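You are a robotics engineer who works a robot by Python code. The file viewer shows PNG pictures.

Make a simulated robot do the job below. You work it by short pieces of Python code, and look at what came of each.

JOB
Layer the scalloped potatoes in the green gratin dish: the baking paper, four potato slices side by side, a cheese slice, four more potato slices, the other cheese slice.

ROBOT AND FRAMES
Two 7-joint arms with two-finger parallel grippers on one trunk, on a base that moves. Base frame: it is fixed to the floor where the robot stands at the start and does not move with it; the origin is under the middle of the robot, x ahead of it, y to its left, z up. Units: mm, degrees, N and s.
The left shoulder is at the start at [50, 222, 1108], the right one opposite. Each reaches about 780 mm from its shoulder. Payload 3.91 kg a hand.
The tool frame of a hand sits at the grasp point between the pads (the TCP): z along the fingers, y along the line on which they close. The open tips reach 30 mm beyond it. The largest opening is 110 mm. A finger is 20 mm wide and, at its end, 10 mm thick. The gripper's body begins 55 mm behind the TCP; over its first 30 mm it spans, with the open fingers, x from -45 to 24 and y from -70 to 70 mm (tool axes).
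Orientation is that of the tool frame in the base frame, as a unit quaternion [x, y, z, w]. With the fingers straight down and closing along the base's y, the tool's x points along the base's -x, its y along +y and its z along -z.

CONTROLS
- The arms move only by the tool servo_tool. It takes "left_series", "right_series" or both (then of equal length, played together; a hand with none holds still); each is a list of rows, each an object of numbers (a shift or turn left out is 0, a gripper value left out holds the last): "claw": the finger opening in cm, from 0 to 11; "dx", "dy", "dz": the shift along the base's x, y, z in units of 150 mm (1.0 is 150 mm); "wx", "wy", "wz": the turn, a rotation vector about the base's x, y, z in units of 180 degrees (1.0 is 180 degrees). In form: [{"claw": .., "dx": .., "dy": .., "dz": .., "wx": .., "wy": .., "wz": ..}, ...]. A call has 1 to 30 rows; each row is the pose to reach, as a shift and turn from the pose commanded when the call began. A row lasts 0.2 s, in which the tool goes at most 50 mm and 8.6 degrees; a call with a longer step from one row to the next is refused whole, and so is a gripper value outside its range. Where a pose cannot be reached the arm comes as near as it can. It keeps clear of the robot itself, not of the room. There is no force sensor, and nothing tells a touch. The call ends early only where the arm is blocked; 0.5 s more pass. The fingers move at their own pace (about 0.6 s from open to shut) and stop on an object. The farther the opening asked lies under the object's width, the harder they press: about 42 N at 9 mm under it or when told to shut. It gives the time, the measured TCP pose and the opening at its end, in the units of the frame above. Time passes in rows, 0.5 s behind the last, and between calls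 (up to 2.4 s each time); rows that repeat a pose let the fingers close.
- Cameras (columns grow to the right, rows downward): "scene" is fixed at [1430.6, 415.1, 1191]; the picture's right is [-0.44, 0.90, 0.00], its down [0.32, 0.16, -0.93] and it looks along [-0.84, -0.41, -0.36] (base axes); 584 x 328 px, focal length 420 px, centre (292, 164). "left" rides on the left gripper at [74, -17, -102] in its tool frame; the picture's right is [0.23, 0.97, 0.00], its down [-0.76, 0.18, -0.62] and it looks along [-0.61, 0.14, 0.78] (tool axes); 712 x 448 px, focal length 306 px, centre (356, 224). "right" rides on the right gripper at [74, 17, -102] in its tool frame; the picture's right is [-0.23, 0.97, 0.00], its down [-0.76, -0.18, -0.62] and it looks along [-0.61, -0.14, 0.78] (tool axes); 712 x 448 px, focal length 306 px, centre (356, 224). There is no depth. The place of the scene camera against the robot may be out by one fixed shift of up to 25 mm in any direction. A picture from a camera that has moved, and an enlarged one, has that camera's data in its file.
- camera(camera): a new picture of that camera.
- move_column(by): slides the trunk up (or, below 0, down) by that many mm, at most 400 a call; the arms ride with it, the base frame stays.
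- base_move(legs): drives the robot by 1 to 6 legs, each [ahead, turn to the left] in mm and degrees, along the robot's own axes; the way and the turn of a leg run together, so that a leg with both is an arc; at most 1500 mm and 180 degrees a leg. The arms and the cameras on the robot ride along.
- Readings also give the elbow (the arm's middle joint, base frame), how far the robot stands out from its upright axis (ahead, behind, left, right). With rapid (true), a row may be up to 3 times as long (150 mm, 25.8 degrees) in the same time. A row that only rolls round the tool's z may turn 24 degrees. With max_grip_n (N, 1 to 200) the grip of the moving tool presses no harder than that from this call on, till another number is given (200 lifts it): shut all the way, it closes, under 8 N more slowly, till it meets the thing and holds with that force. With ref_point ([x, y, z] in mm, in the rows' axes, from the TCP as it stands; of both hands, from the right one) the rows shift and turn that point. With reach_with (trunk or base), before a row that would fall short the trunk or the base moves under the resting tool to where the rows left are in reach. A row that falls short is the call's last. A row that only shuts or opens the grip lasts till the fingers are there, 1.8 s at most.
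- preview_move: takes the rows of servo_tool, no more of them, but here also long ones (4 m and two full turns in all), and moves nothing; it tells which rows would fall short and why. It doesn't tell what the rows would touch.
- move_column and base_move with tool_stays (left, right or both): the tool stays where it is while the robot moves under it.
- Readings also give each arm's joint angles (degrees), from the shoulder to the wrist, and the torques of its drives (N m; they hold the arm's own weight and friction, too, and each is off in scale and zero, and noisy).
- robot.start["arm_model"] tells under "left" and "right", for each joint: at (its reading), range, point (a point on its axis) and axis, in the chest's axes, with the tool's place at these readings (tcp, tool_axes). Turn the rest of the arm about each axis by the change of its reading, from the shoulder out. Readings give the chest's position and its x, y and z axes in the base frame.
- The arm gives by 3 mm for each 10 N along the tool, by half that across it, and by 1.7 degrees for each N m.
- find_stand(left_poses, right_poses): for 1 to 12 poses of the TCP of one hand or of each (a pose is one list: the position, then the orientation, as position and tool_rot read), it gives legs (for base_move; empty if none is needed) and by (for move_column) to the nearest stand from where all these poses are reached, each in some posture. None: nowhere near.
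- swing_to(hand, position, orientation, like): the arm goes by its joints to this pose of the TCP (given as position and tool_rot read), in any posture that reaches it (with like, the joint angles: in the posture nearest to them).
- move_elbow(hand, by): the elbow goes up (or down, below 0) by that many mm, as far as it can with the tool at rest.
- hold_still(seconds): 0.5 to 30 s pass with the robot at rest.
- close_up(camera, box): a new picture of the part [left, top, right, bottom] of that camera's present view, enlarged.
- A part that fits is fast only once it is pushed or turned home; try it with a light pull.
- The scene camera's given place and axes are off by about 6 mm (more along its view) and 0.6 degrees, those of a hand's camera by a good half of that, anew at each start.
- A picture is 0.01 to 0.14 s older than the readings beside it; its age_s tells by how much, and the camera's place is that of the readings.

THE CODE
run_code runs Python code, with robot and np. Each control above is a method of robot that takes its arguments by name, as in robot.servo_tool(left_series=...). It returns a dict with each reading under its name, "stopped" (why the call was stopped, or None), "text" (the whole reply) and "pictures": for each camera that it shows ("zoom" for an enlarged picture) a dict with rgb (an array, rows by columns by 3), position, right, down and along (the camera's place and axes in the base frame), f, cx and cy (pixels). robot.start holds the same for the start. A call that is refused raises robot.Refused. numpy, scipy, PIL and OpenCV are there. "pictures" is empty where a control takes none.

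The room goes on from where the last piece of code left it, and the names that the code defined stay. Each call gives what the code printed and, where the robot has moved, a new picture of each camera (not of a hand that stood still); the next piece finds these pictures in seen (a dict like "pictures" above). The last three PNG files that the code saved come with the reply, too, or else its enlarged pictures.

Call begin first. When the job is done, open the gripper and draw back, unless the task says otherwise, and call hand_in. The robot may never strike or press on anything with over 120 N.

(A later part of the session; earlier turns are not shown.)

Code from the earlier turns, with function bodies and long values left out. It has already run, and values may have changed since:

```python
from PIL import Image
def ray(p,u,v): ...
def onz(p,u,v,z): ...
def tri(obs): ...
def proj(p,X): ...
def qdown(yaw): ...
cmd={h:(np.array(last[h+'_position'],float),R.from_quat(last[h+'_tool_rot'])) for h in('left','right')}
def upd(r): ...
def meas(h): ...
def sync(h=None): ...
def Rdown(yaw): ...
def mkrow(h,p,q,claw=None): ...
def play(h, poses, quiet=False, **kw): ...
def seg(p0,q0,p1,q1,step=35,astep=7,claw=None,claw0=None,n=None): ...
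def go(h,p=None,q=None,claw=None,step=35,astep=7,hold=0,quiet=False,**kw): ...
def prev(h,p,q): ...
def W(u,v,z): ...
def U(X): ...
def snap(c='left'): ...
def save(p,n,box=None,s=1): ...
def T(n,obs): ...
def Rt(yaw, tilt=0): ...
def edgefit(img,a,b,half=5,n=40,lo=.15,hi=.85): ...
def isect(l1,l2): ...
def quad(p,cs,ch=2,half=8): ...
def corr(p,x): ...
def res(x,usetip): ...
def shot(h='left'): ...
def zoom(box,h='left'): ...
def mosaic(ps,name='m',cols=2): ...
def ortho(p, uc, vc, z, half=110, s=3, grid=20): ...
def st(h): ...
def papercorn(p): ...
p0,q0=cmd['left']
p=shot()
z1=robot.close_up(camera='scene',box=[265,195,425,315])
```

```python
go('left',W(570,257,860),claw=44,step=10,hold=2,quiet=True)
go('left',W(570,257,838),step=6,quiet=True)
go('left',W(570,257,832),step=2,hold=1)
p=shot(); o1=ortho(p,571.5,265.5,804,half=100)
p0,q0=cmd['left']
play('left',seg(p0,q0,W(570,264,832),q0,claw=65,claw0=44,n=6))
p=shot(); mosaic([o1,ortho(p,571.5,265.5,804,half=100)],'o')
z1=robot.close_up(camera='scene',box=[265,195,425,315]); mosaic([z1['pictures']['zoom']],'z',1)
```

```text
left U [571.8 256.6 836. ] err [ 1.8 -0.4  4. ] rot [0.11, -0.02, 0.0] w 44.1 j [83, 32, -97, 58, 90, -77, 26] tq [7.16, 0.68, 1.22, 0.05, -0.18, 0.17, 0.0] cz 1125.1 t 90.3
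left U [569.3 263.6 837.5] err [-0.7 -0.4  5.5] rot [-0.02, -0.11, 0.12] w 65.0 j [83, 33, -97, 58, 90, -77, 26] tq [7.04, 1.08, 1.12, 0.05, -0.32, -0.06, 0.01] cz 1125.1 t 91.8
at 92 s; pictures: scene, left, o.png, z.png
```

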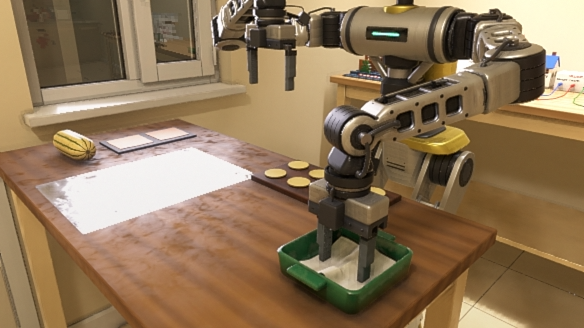

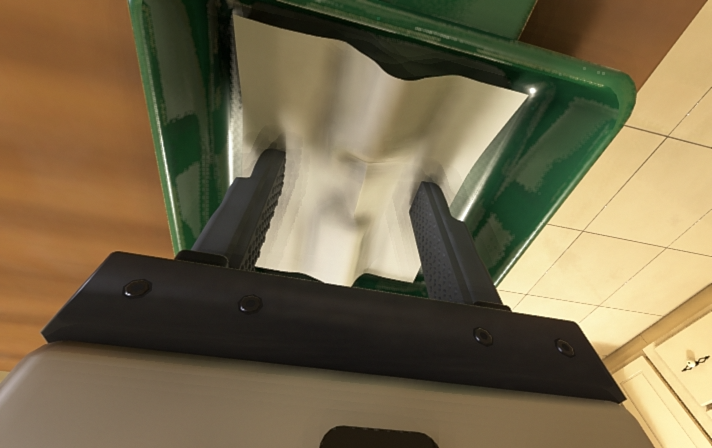

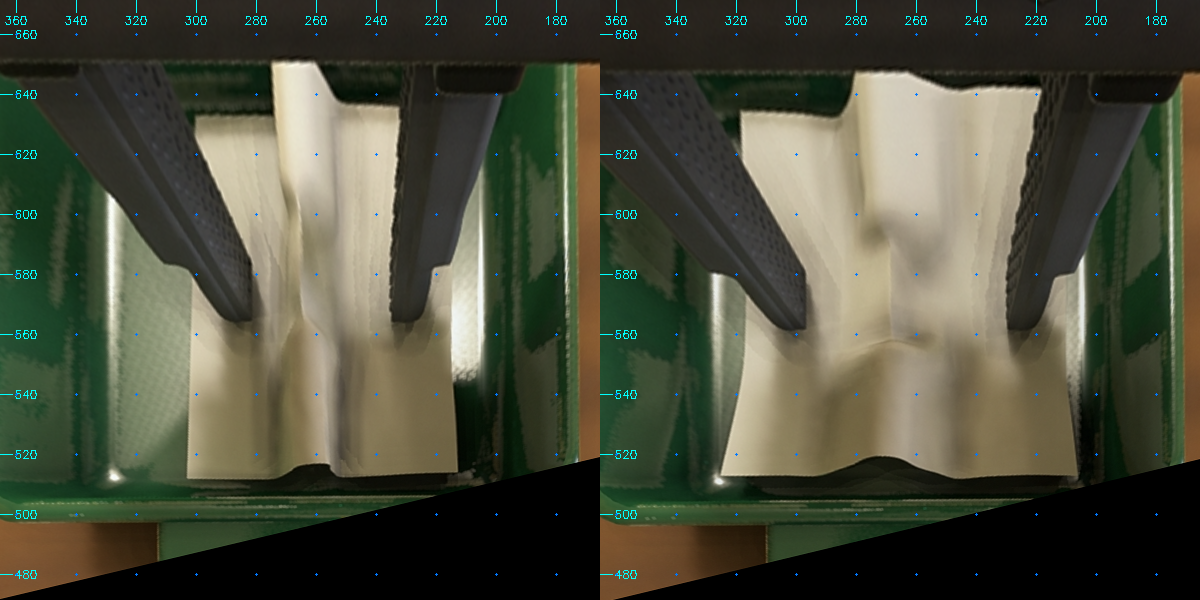

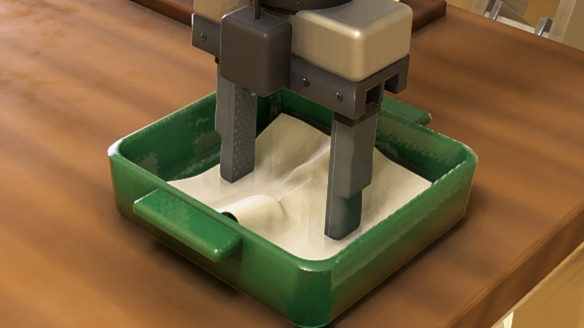

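```python
p0,q0=cmd['left']
play('left',seg(p0,q0,W(570,267.5,832.5),q0,claw=76,claw0=65,n=3))
p=shot(); mosaic([ortho(p,571.5,265.5,804,half=100)],'o',1)
z1=robot.close_up(camera='scene',box=[265,195,425,315]); mosaic([z1['pictures']['zoom']],'z',1)
```

```text
left U [570.  265.5 836.6] err [-0.  -2.   4.1] rot [-0.02, -0.11, 0.12] w 75.9 j [82, 33, -97, 58, 90, -77, 25] tq [7.85, 1.14, 1.31, 0.05, -0.41, -0.08, -0.02] cz 1125.1 t 92.7
at 93 s; pictures: scene, left, o.png, z.png
```

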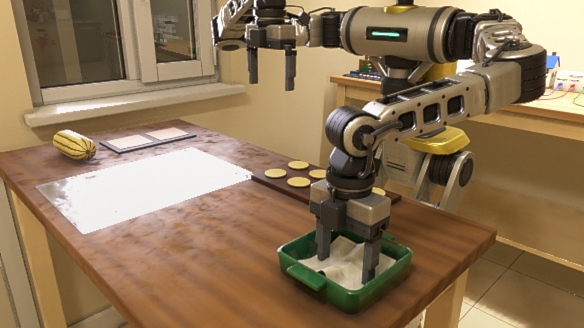

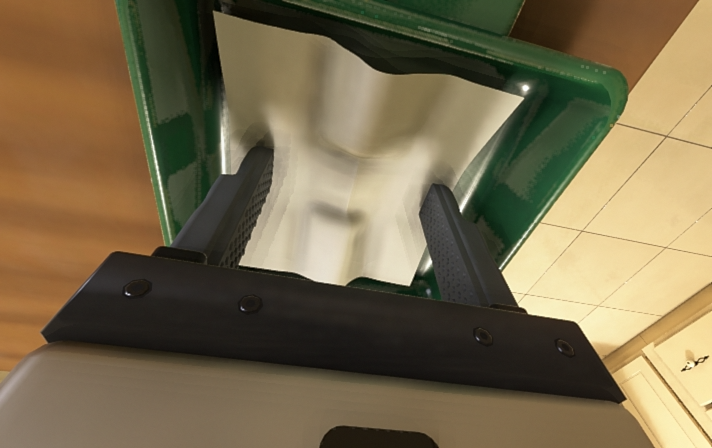

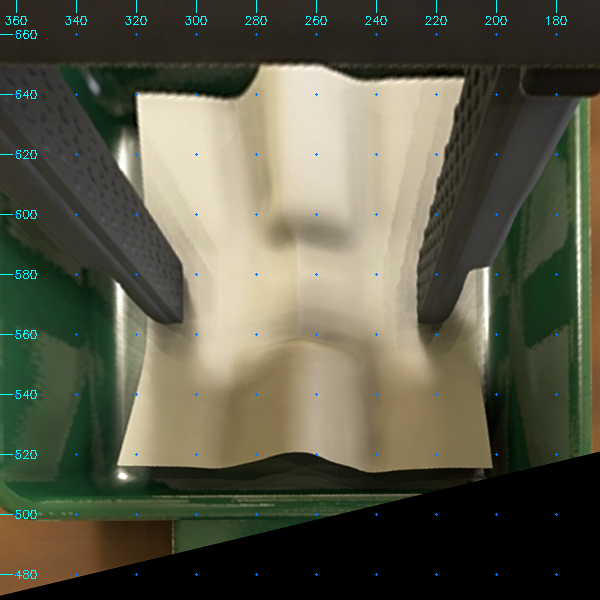

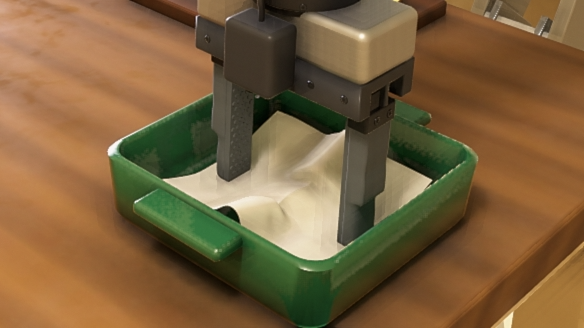

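```python
go('left',W(570,266.5,875),step=6,hold=2,quiet=True)
go('left',W(555,267.5,885),claw=100,step=10,hold=4)
p=shot(); mosaic([ortho(p,571.5,265.5,804,half=100)],'o',1)
z1=robot.close_up(camera='scene',box=[265,195,425,315]); mosaic([z1['pictures']['zoom']],'z',1)
```

```text
left U [553.4 267.7 884.9] err [-1.6  0.2 -0.1] rot [0.34, -0.06, 0.14] w 99.7 j [88, 38, -97, 68, 92, -82, 30] tq [9.51, -0.5, 3.0, -0.23, -0.01, 0.03, -0.02] cz 1124.9 t 96.2
at 96 s; pictures: scene, left, o.png, z.png
```

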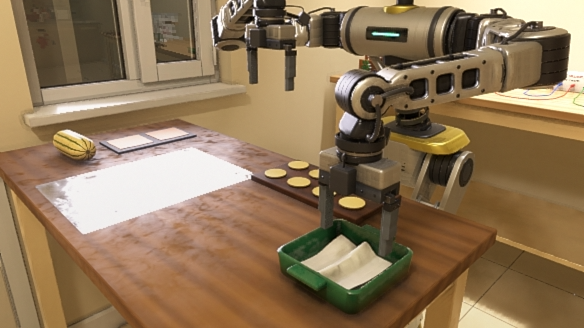

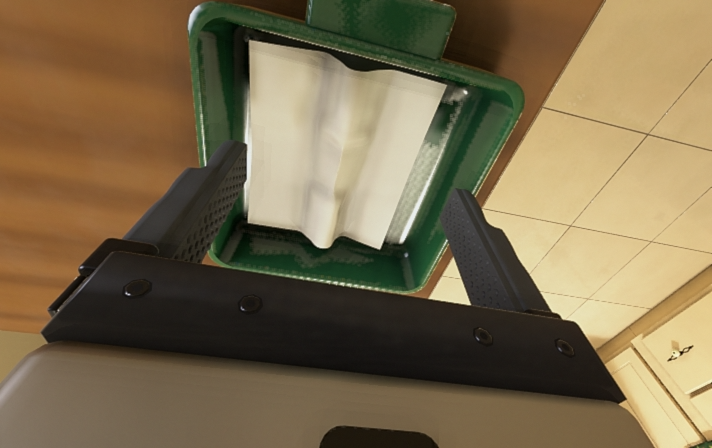

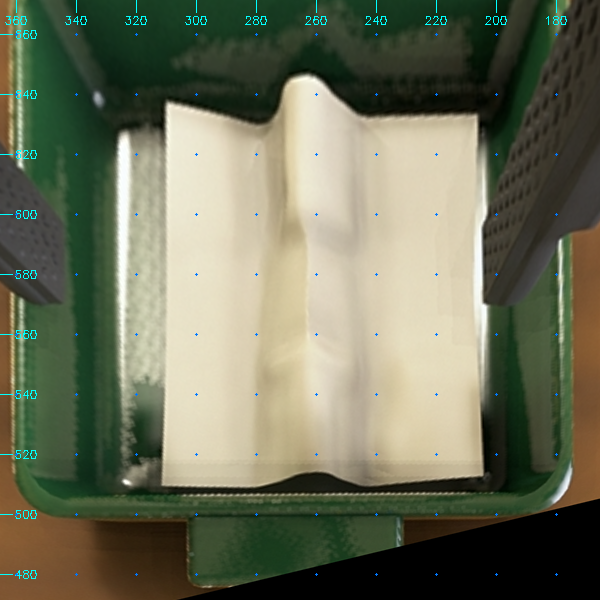

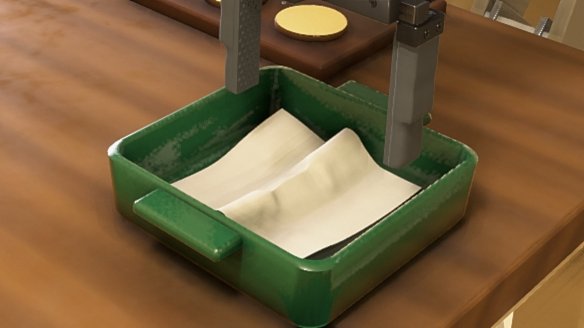

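```python
def dishview(extra=[],z=804,pose=True):
    if pose: go('left',W(555,266,890),Rt(0),claw=105,step=15,hold=3,quiet=True)
    p=shot(); mosaic(extra+[ortho(p,571.5,265.5,z,half=100)],'o',min(3,len(extra)+1))
    z1=robot.close_up(camera='scene',box=[265,195,425,315]); mosaic([z1['pictures']['zoom']],'z',1)
    return p
def stretch(u,v0,w0,v1,w1,zp=833,n=5):
    go('left',W(u,v0,862),Rt(0),claw=w0,step=12,hold=2,quiet=True)
    go('left',W(u,v0,840),step=7,quiet=True)
    go('left',W(u,v0,zp),step=2.5,hold=1)
    p0,q0=cmd['left']
    play('left',seg(p0,q0,W(u,v1,zp),q0,claw=w1,claw0=w0,n=n))
    p=shot(); o=ortho(p,571.5,265.5,804,half=100)
    go('left',W(u,v1,862),step=6,quiet=True)
    return o
o1=stretch(612,259,48,267.5,67)
p=dishview([o1])
```

```text
left U [612.  258.4 837. ] err [ 0.  -0.6  4. ] rot [-0.04, -0.23, 0.12] w 47.7 j [81, 21, -94, 34, 91, -79, 14] tq [8.07, -0.02, 0.98, -0.51, -0.32, 0.13, -0.07] cz 1125.0 t 100.8
left U [613.1 267.5 836.9] err [1.1 0.  3.9] rot [-0.02, -0.11, 0.12] w 66.7 j [81, 21, -94, 33, 91, -79, 13] tq [8.87, -0.15, 1.11, -0.15, -0.14, 0.05, -0.05] cz 1124.9 t 102.3
at 105 s; pictures: scene, left, o.png, z.png
```

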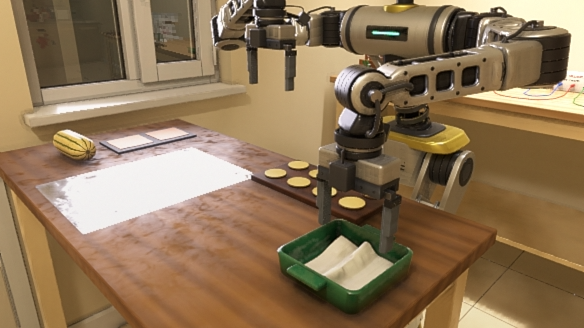

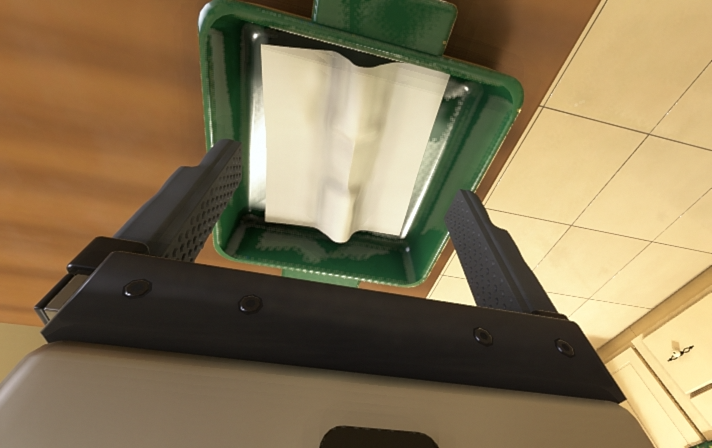

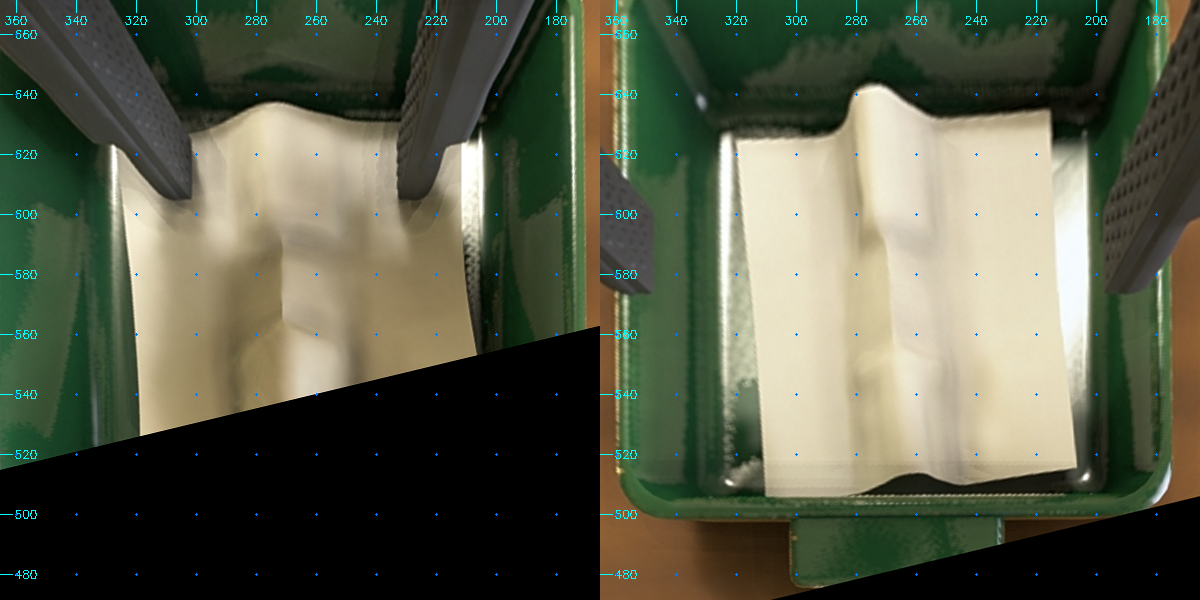

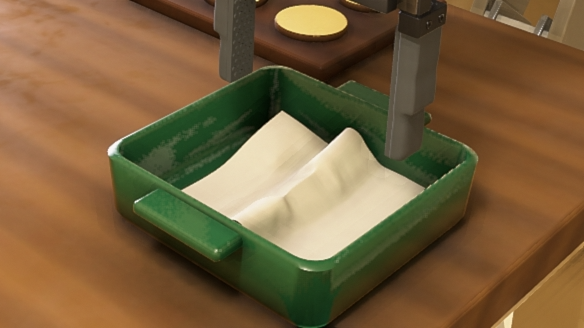

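```python
o1=stretch(533,260,48,267.5,66)
go('left',W(571,268,865),claw=0,step=12,hold=3,quiet=True,max_grip_n=10)
p=shot(); o2=ortho(p,571.5,265.5,804,half=100)
go('left',W(571,268,842),step=5,quiet=True)
go('left',W(571,268,832),step=2,hold=4)
p=shot(); o3=ortho(p,571.5,265.5,804,half=100)
go('left',W(571,268,862),step=6,quiet=True)
p=dishview([o1,o3])
```

```text
left U [534.  260.8 836.5] err [1.  0.8 3.5] rot [-0.04, -0.23, 0.12] w 47.5 j [82, 40, -96, 73, 87, -77, 34] tq [7.03, 0.14, 1.87, -0.15, -0.17, 0.17, 0.02] cz 1126.8 t 109.4
left U [533.2 266.2 837.4] err [ 0.2 -1.3  4.4] rot [0.0, 0.0, 0.0] w 65.5 j [82, 41, -96, 73, 87, -77, 33] tq [7.13, 1.13, 1.83, 0.08, -0.29, -0.12, -0.03] cz 1126.7 t 110.7
left U [571.4 268.8 835.5] err [0.4 0.8 3.5] rot [0.02, 0.11, 0.12] w 0.1 j [80, 33, -94, 57, 88, -78, 24] tq [7.41, -0.14, 1.4, 0.14, -0.04, 0.34, -0.01] cz 1132.2 t 117.5
at 120 s; pictures: scene, o.png, z.png
```

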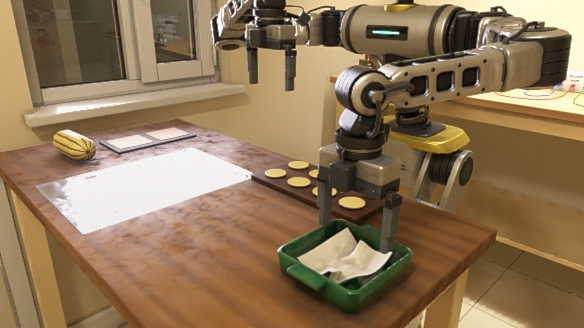

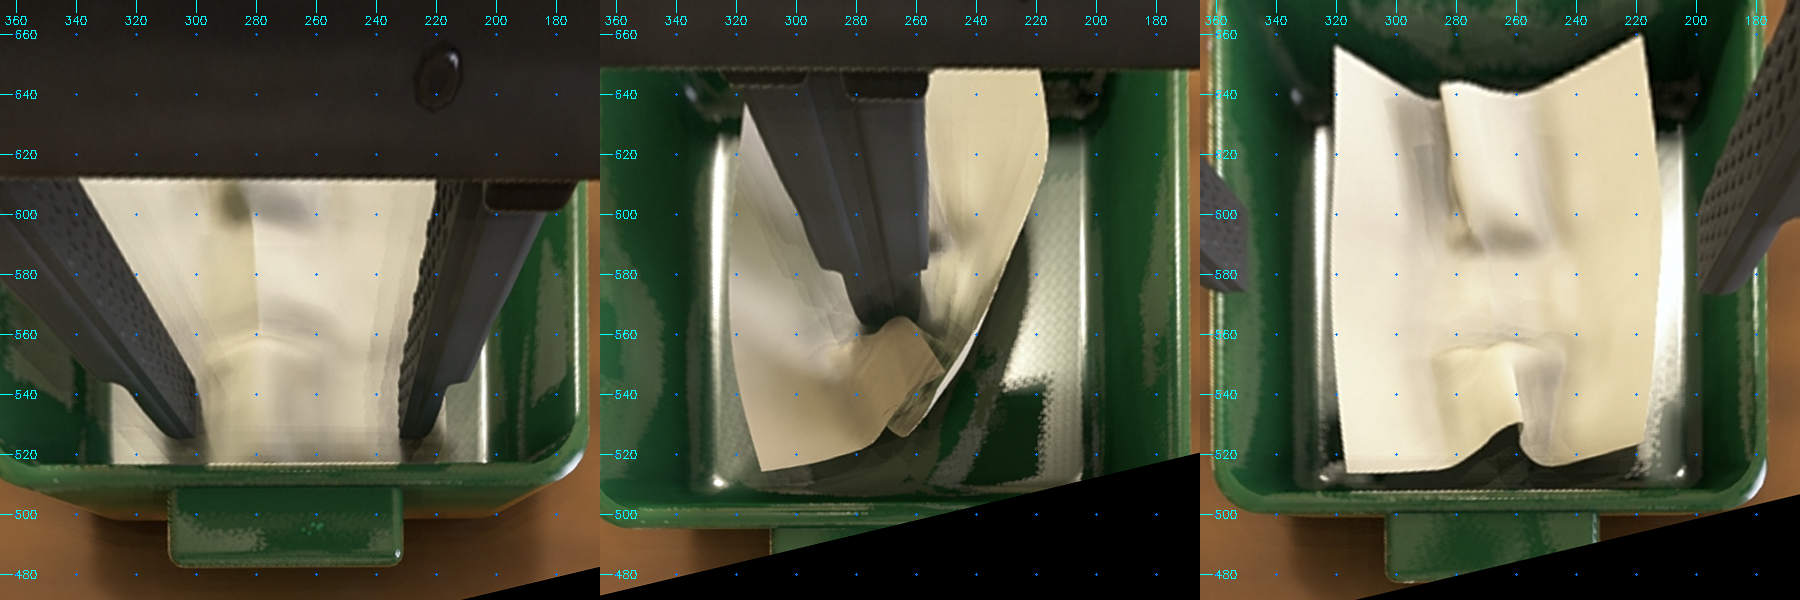

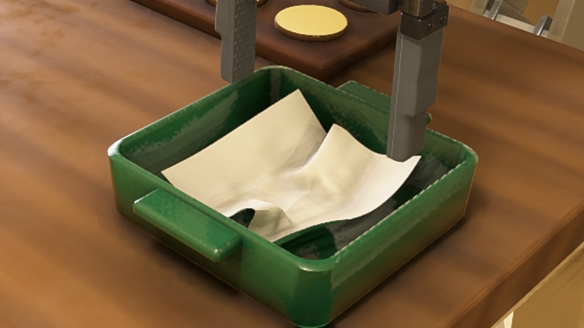

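```python
a1=zoom([200,0,540,290])
go('left',W(571,250,895),Rt(90),claw=80,step=12,hold=3)
a2=zoom([190,0,530,290]); p=shot()
mosaic([a1,a2],'m')
mosaic([ortho(p,571.5,265.5,804,half=100),ortho(p,571.5,265.5,820,half=100)],'o')
z1=robot.close_up(camera='scene',box=[285,210,405,300]); mosaic([z1['pictures']['zoom']],'z',1)
```

```text
left U [571.4 249.  893.5] err [ 0.4 -1.  -1.5] rot [-0.1, 0.35, 0.0] w 80.8 j [85, 34, -89, 62, 87, -86, 118] tq [10.03, 0.69, 2.82, 0.56, 0.01, 0.13, -0.06] cz 1129.2 t 123.5
at 124 s; pictures: scene, left, m.png, o.png, z.png
```

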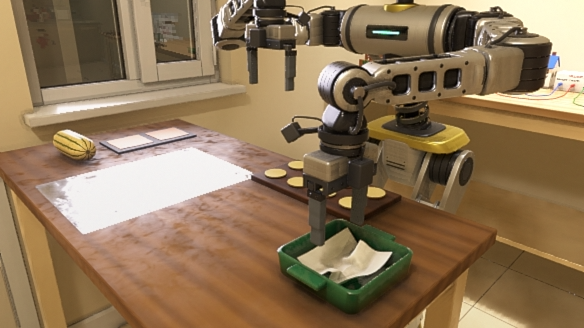

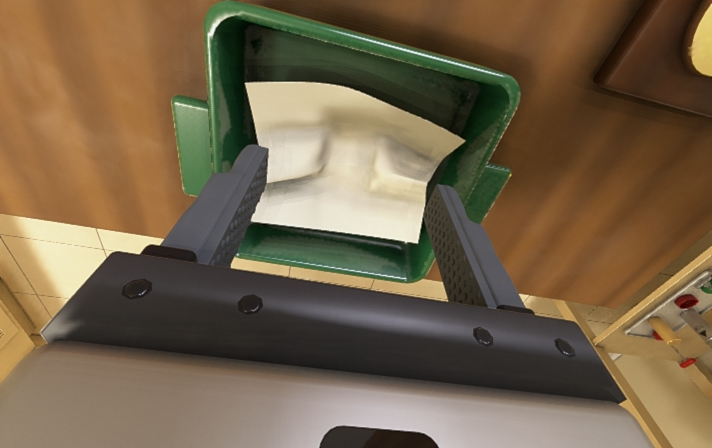

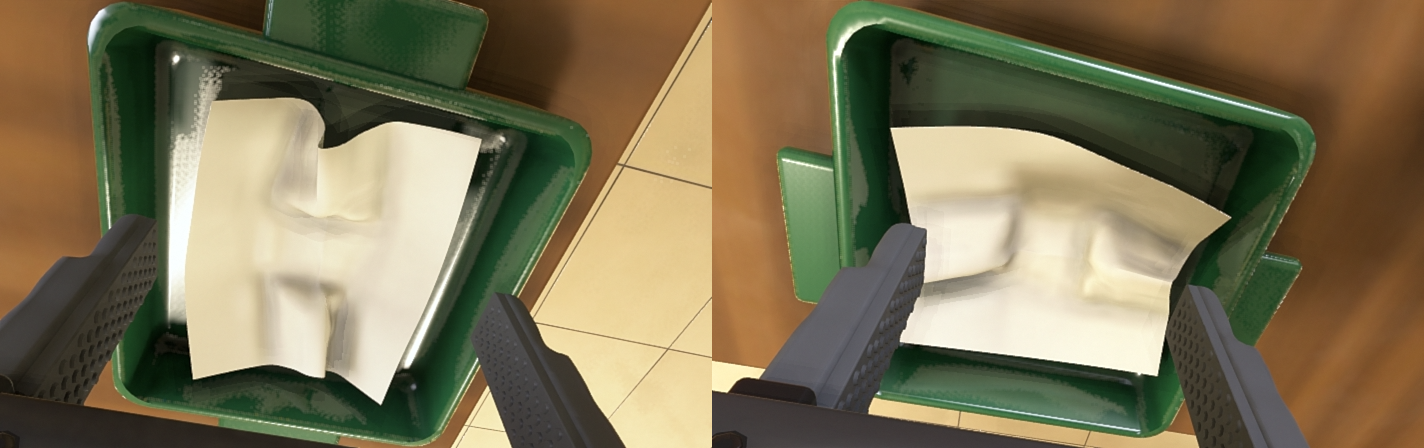

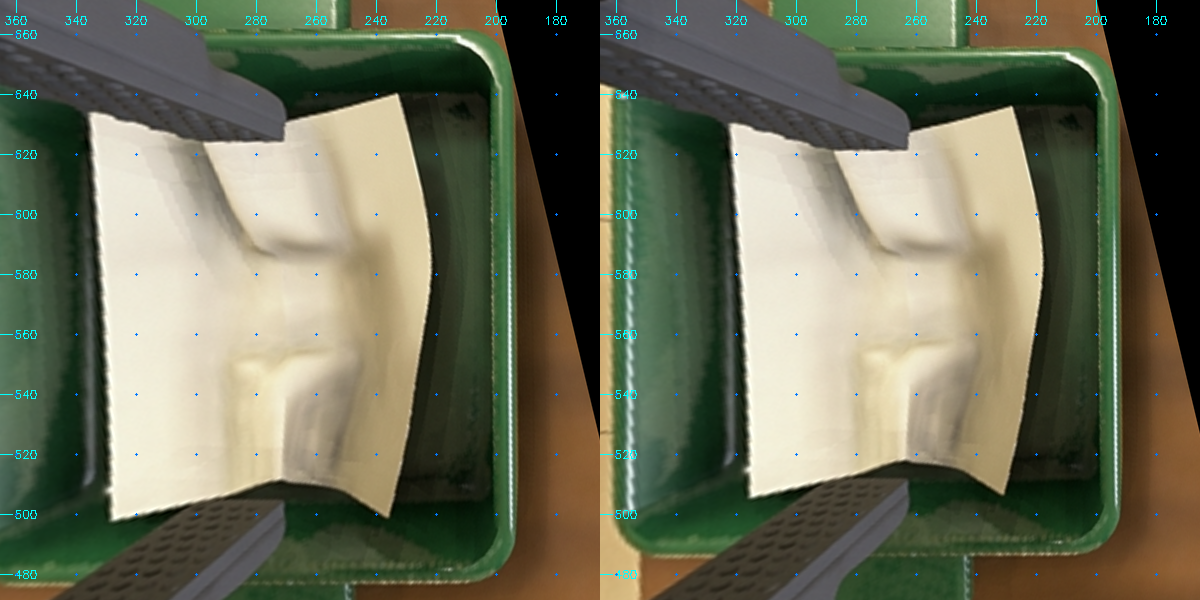

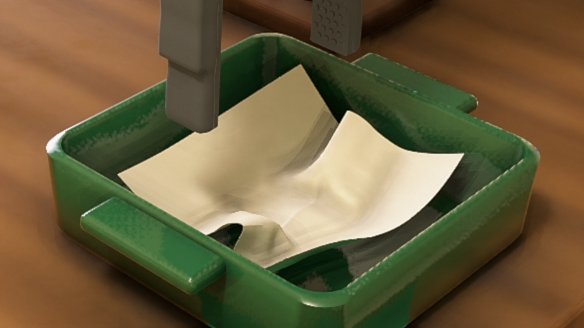

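```python
Image.fromarray(o2).save('prev.png')
go('left',W(571,266,895),Rt(0),claw=62,step=12,hold=1,quiet=True)
go('left',W(571,266,860),step=8,quiet=True)
go('left',W(571,266,840),step=4,quiet=True)
go('left',W(571,266,833),step=2.5,hold=1)
p=shot(); o1=ortho(p,571.5,265.5,804,half=100)
z1=robot.close_up(camera='scene',box=[285,210,405,300]); mosaic([z1['pictures']['zoom']],'z',1)
mosaic([o1],'o',1)
```

```text
left U [570.7 266.4 836.8] err [-0.3  0.4  3.8] rot [-0.02, -0.11, -0.11] w 61.9 j [77, 33, -86, 58, 82, -81, 25] tq [7.66, -0.21, 1.58, 0.37, -0.05, 0.18, -0.03] cz 1128.7 t 130.5
at 131 s; pictures: scene, left, prev.png, z.png, o.png
```

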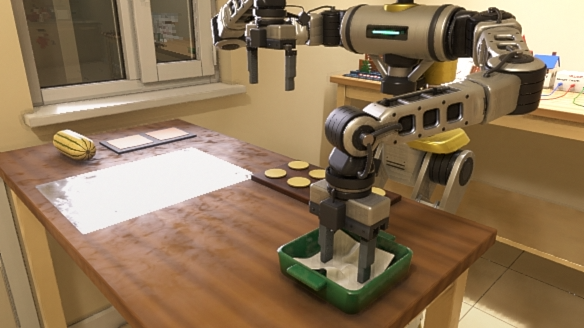

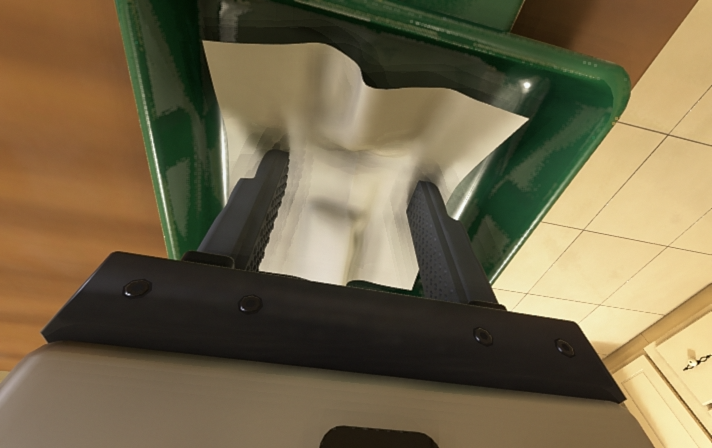

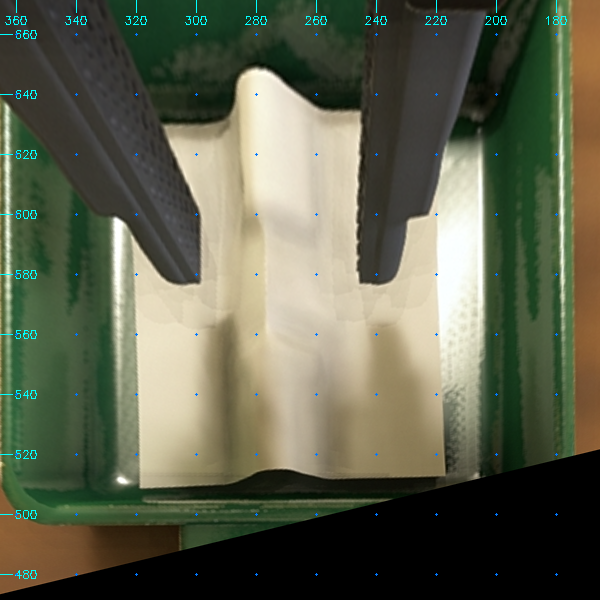

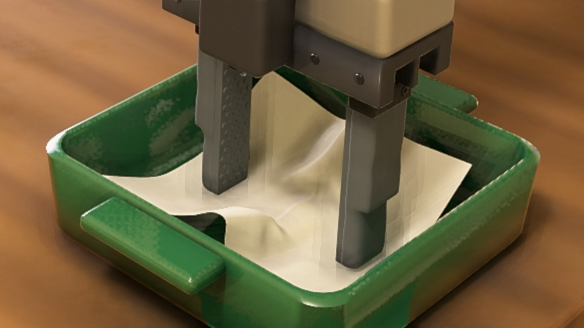

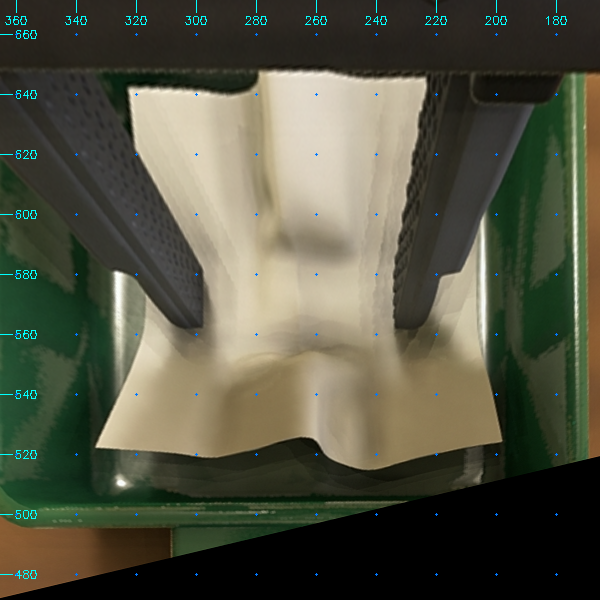

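```python
go('left',W(571,266,870),step=6,quiet=True)
p=dishview()
```

```text
at 134 s; pictures: scene, left, o.png, z.png
```

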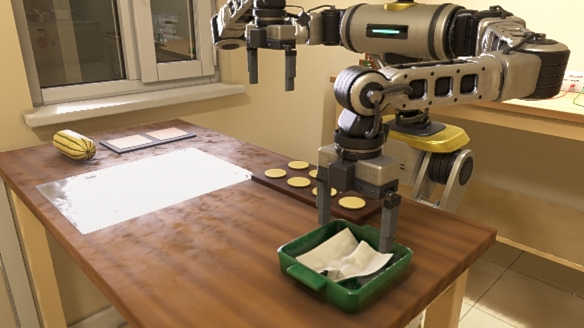

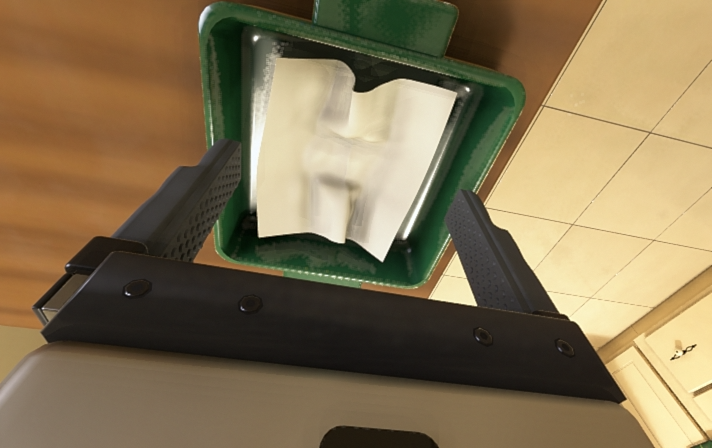

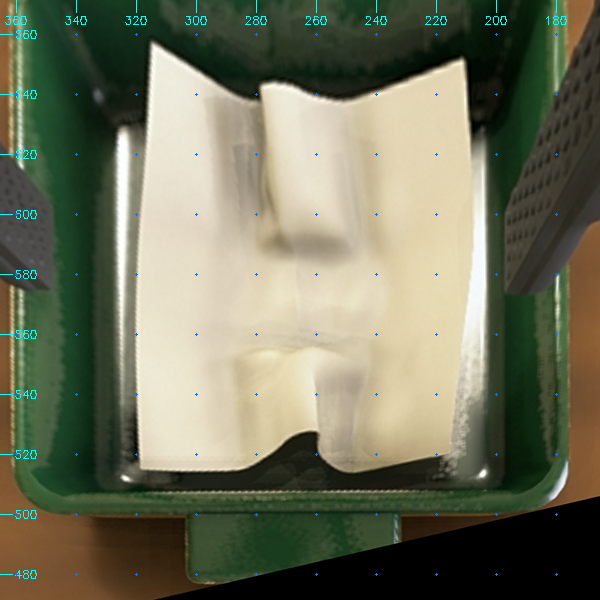

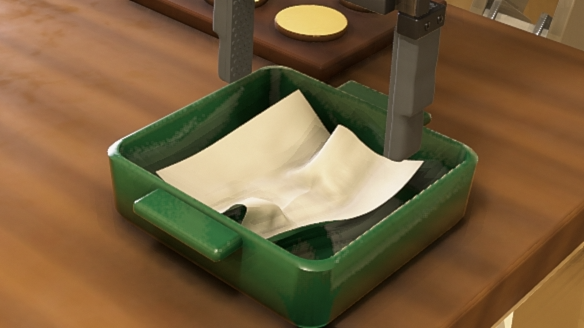

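```python
go('left',W(571,292,890),Rt(90),claw=66,step=12,hold=1,quiet=True)
go('left',W(571,292,862),step=8,quiet=True)
go('left',W(571,292,841),step=4,quiet=True)
go('left',W(571,292,835),step=2.5,hold=1)
p=shot(); o1=ortho(p,571.5,265.5,804,half=100)
z1=robot.close_up(camera='scene',box=[285,210,405,300]); mosaic([z1['pictures']['zoom']],'z',1)
mosaic([o1],'o',1)
```

```text
left U [571.7 292.6 836.4] err [0.7 0.6 1.4] rot [-0.13, 0.19, -0.25] w 66.4 j [77, 35, -85, 56, 82, -82, 111] tq [8.39, 0.21, 2.28, 0.34, -0.12, 0.15, -0.04] cz 1126.1 t 140.2
at 140 s; pictures: scene, left, z.png, o.png
```

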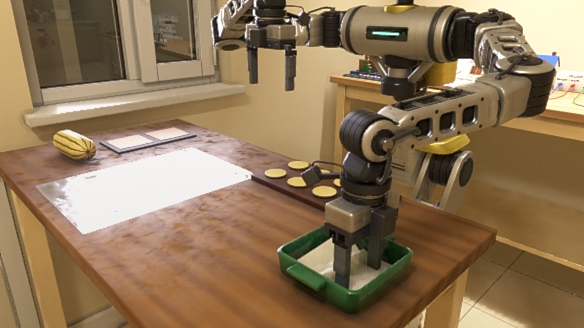

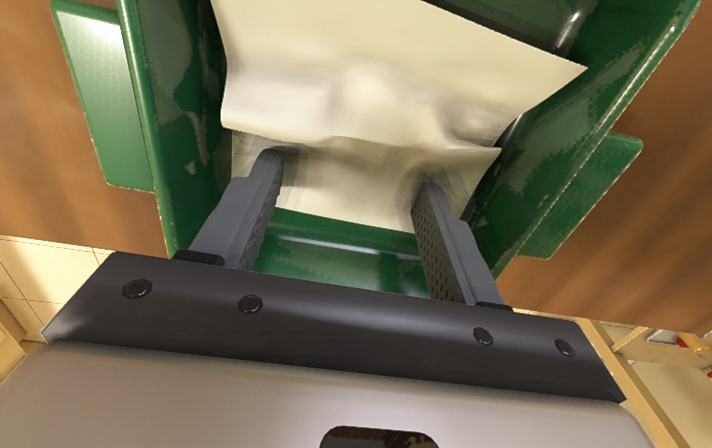

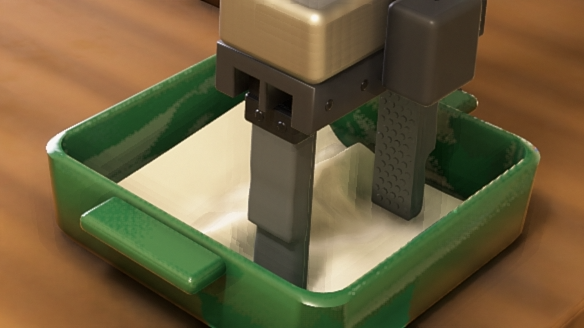

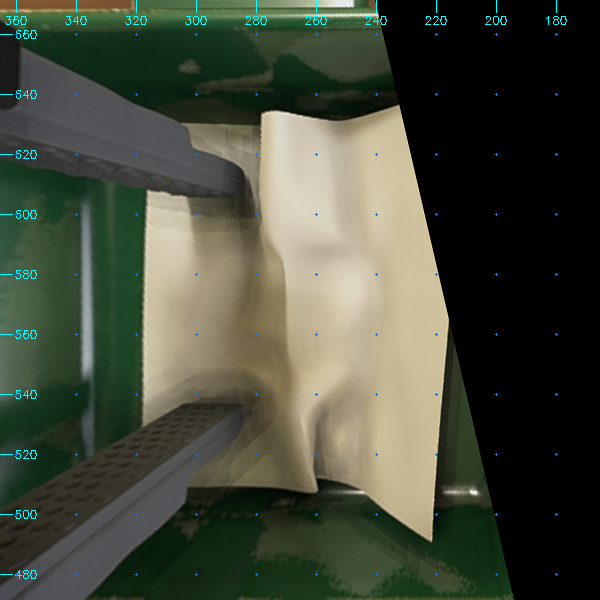

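```python
go('left',W(571,292,880),step=7,hold=1,quiet=True)
p=shot(); o0=ortho(p,571.5,265.5,804,half=100)
go('left',W(571,228,880),step=12,quiet=True)
go('left',W(571,228,860),step=6,quiet=True)
go('left',W(571,228,841),step=4,quiet=True)
go('left',W(571,228,835),step=2.5,hold=1)
p=shot(); o1=ortho(p,571.5,265.5,804,half=100)
z1=robot.close_up(camera='scene',box=[285,210,405,300]); mosaic([z1['pictures']['zoom']],'z',1)
mosaic([o0,o1],'o',2)
```

```text
left U [570.9 226.9 836.9] err [-0.1 -1.1  1.9] rot [-0.07, 0.09, -0.25] w 66.1 j [77, 29, -86, 58, 82, -82, 119] tq [8.88, 0.31, 1.92, 0.51, 0.13, 0.16, 0.0] cz 1128.2 t 147.5
at 148 s; pictures: scene, left, z.png, o.png
```

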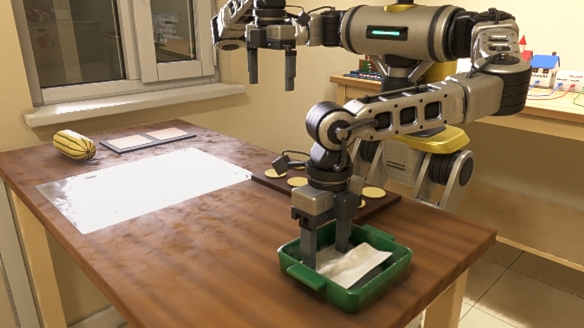

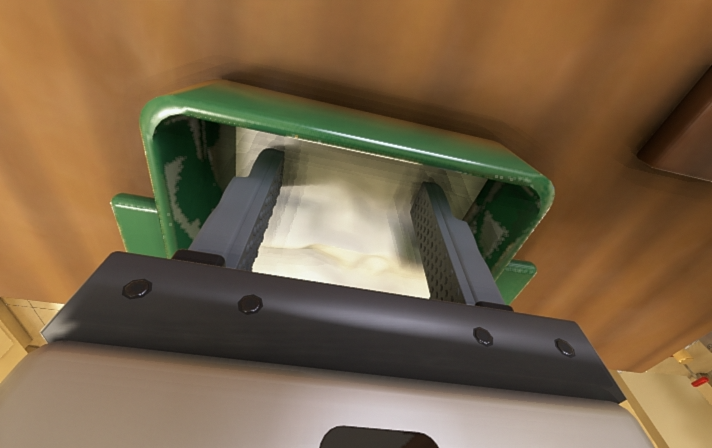

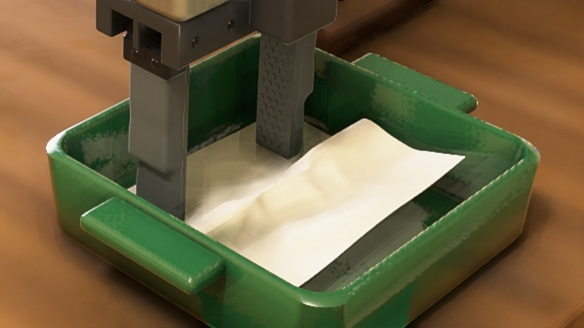

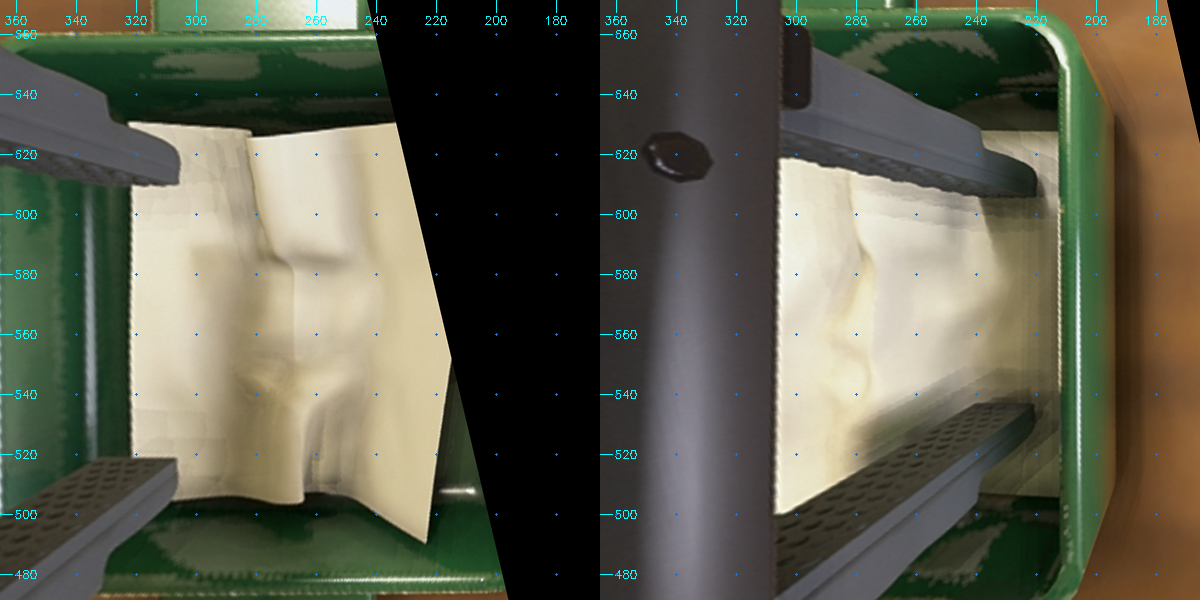

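```python
go('left',W(571,228,885),step=7,hold=1,quiet=True)
go('left',W(571,255,890),step=10,hold=1,quiet=True)
p=shot(); o0=ortho(p,571.5,265.5,804,half=100)
p=dishview([o0])
```

```text
at 154 s; pictures: scene, left, o.png, z.png
```

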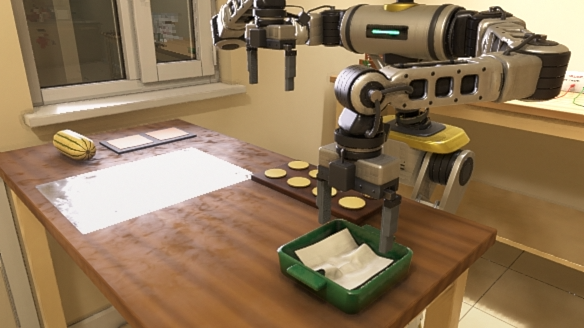

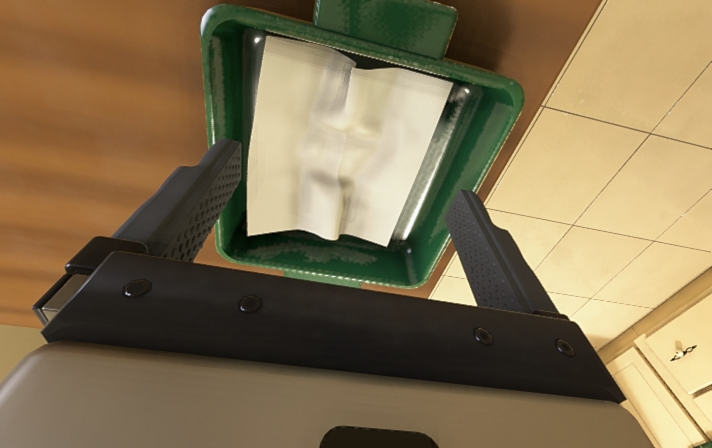

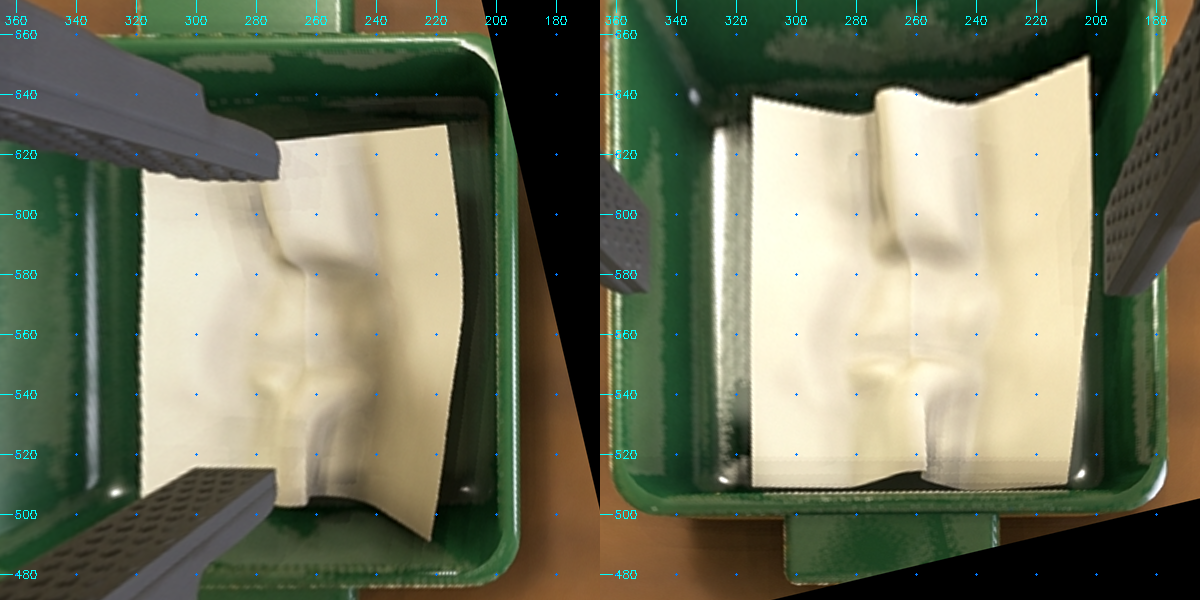

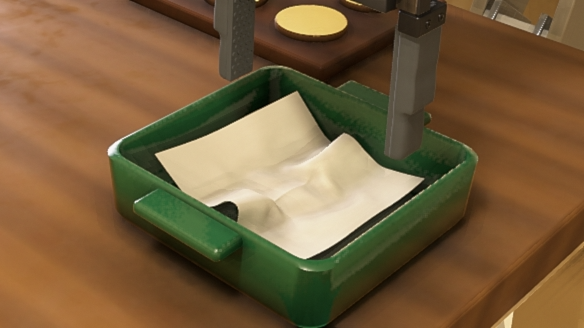

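```python
def stretch(u,v0,w0,v1,w1,zp=833,n=5,u1=None):
    u1=u if u1 is None else u1
    go('left',W(u,v0,870),Rt(0),claw=w0,step=12,hold=2,quiet=True)
    go('left',W(u,v0,840),step=5,quiet=True)
    go('left',W(u,v0,zp),step=2.5,hold=1)
    p0,q0=cmd['left']
    play('left',seg(p0,q0,W(u1,v1,zp),q0,claw=w1,claw0=w0,n=n))
    p=shot(); o=ortho(p,571.5,265.5,804,half=100)
    z1=robot.close_up(camera='scene',box=[285,210,405,300])['pictures']['zoom']['rgb']
    go('left',W(u1,v1,868),step=6,quiet=True)
    return o,z1
o1,z1=stretch(610,259,52,263,68,u1=612)
p=dishview([o1,z1])
```

```text
left U [611.6 258.8 837.8] err [ 1.6 -0.2  4.8] rot [0.09, -0.13, -0.11] w 51.5 j [78, 21, -84, 35, 82, -82, 14] tq [8.89, 0.6, 1.28, 0.36, -0.14, -0.04, -0.05] cz 1130.5 t 158.7
left U [610.9 261.9 835.7] err [-1.1 -1.1  2.7] rot [-0.15, -0.21, -0.11] w 67.7 j [78, 21, -84, 34, 82, -82, 13] tq [8.44, 0.13, 0.88, 0.01, -0.14, 0.15, -0.04] cz 1129.2 t 160.1
at 164 s; pictures: scene, o.png, z.png
```

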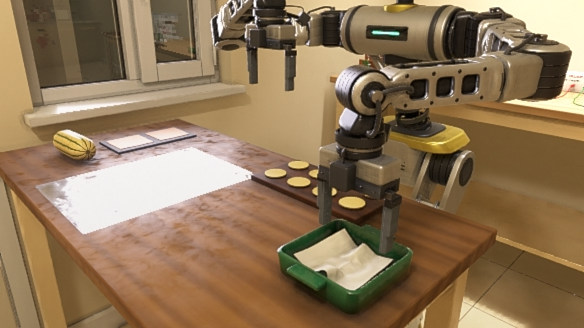

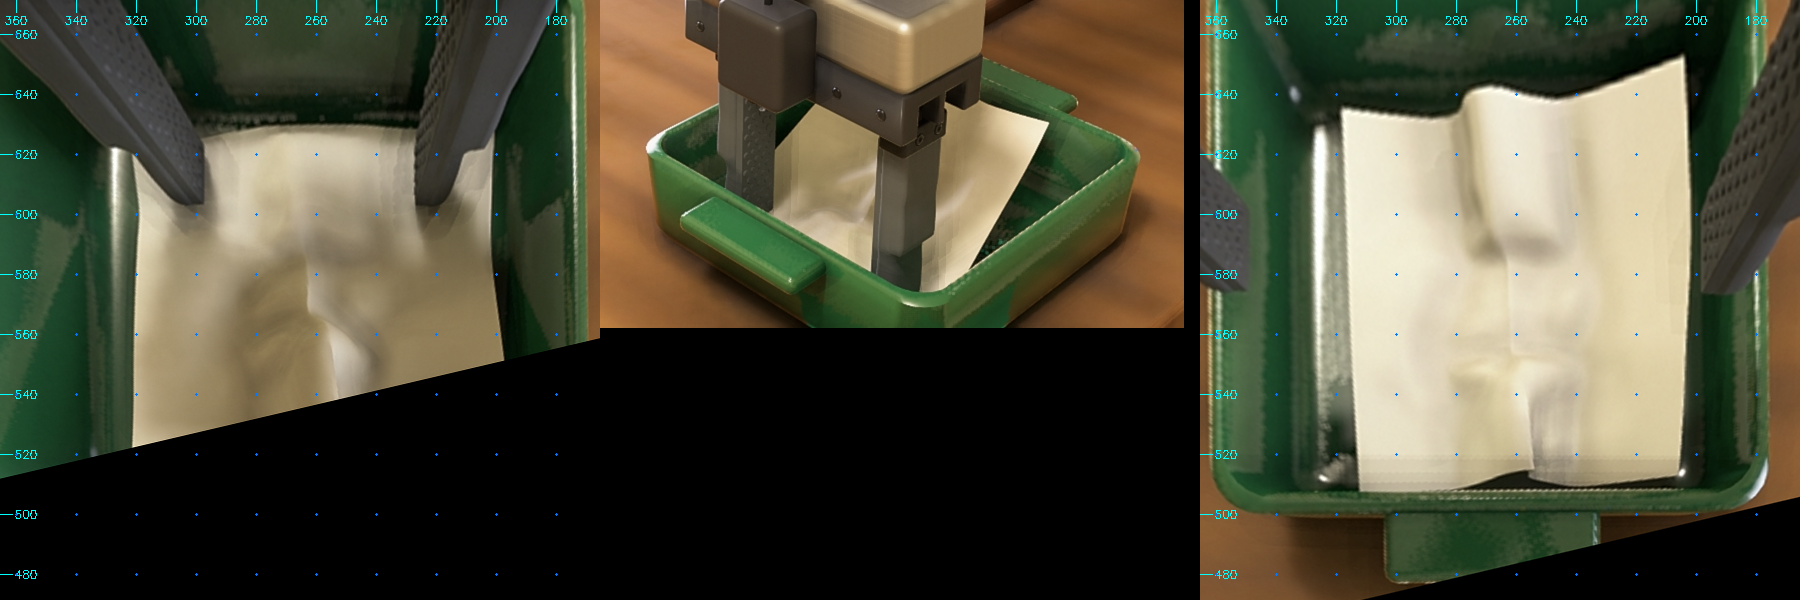

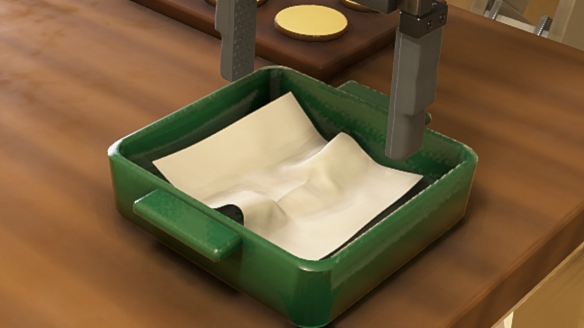

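```python
o1,z1=stretch(534,257,52,265.5,66,u1=536)
p=dishview([o1,z1])
PV=[]
for (u,v,z,yaw,tilt) in [(325,110,930,0,8),(315,-30,940,0,8)]:
    go('left',W(u,v,z),Rt(yaw,tilt),claw=110,hold=2); PV.append(shot())
mosaic([ortho(PV[0],360,95,818,half=130,s=2.5),ortho(PV[1],360,-25,818,half=130,s=2.5)],'m')
```

```text
left U [535.  255.9 837.5] err [ 1.  -1.1  4.5] rot [-0.15, -0.21, -0.11] w 51.9 j [76, 40, -87, 72, 82, -82, 33] tq [6.93, 0.99, 2.03, 0.53, -0.11, 0.22, 0.02] cz 1128.3 t 168.3
left U [536.7 264.6 836.2] err [ 0.7 -0.9  3.2] rot [-0.13, -0.09, -0.22] w 65.5 j [76, 40, -86, 72, 82, -82, 32] tq [7.35, 1.58, 2.08, 0.69, -0.3, -0.04, 0.0] cz 1128.3 t 169.8
left U [324.2 110.1 930.9] err [-0.8  0.1  0.9] rot [-0.01, -0.08, -0.04] w 109.6 j [84, 39, -85, 122, 94, -95, 83] tq [6.9, 0.34, 2.97, 0.08, 0.3, 0.07, -0.05] cz 1127.3 t 175.1
left U [316.4 -20.  940.6] err [ 1.4 10.   0.6] rot [0.12, 0.01, -0.04] w 109.6 j [85, 13, -85, 108, 94, -95, 95] tq [7.41, -0.13, 3.52, 0.6, 0.05, 0.2, -0.01] cz 1127.4 t 176.5
at 176 s; pictures: scene, left, o.png, z.png, m.png
```

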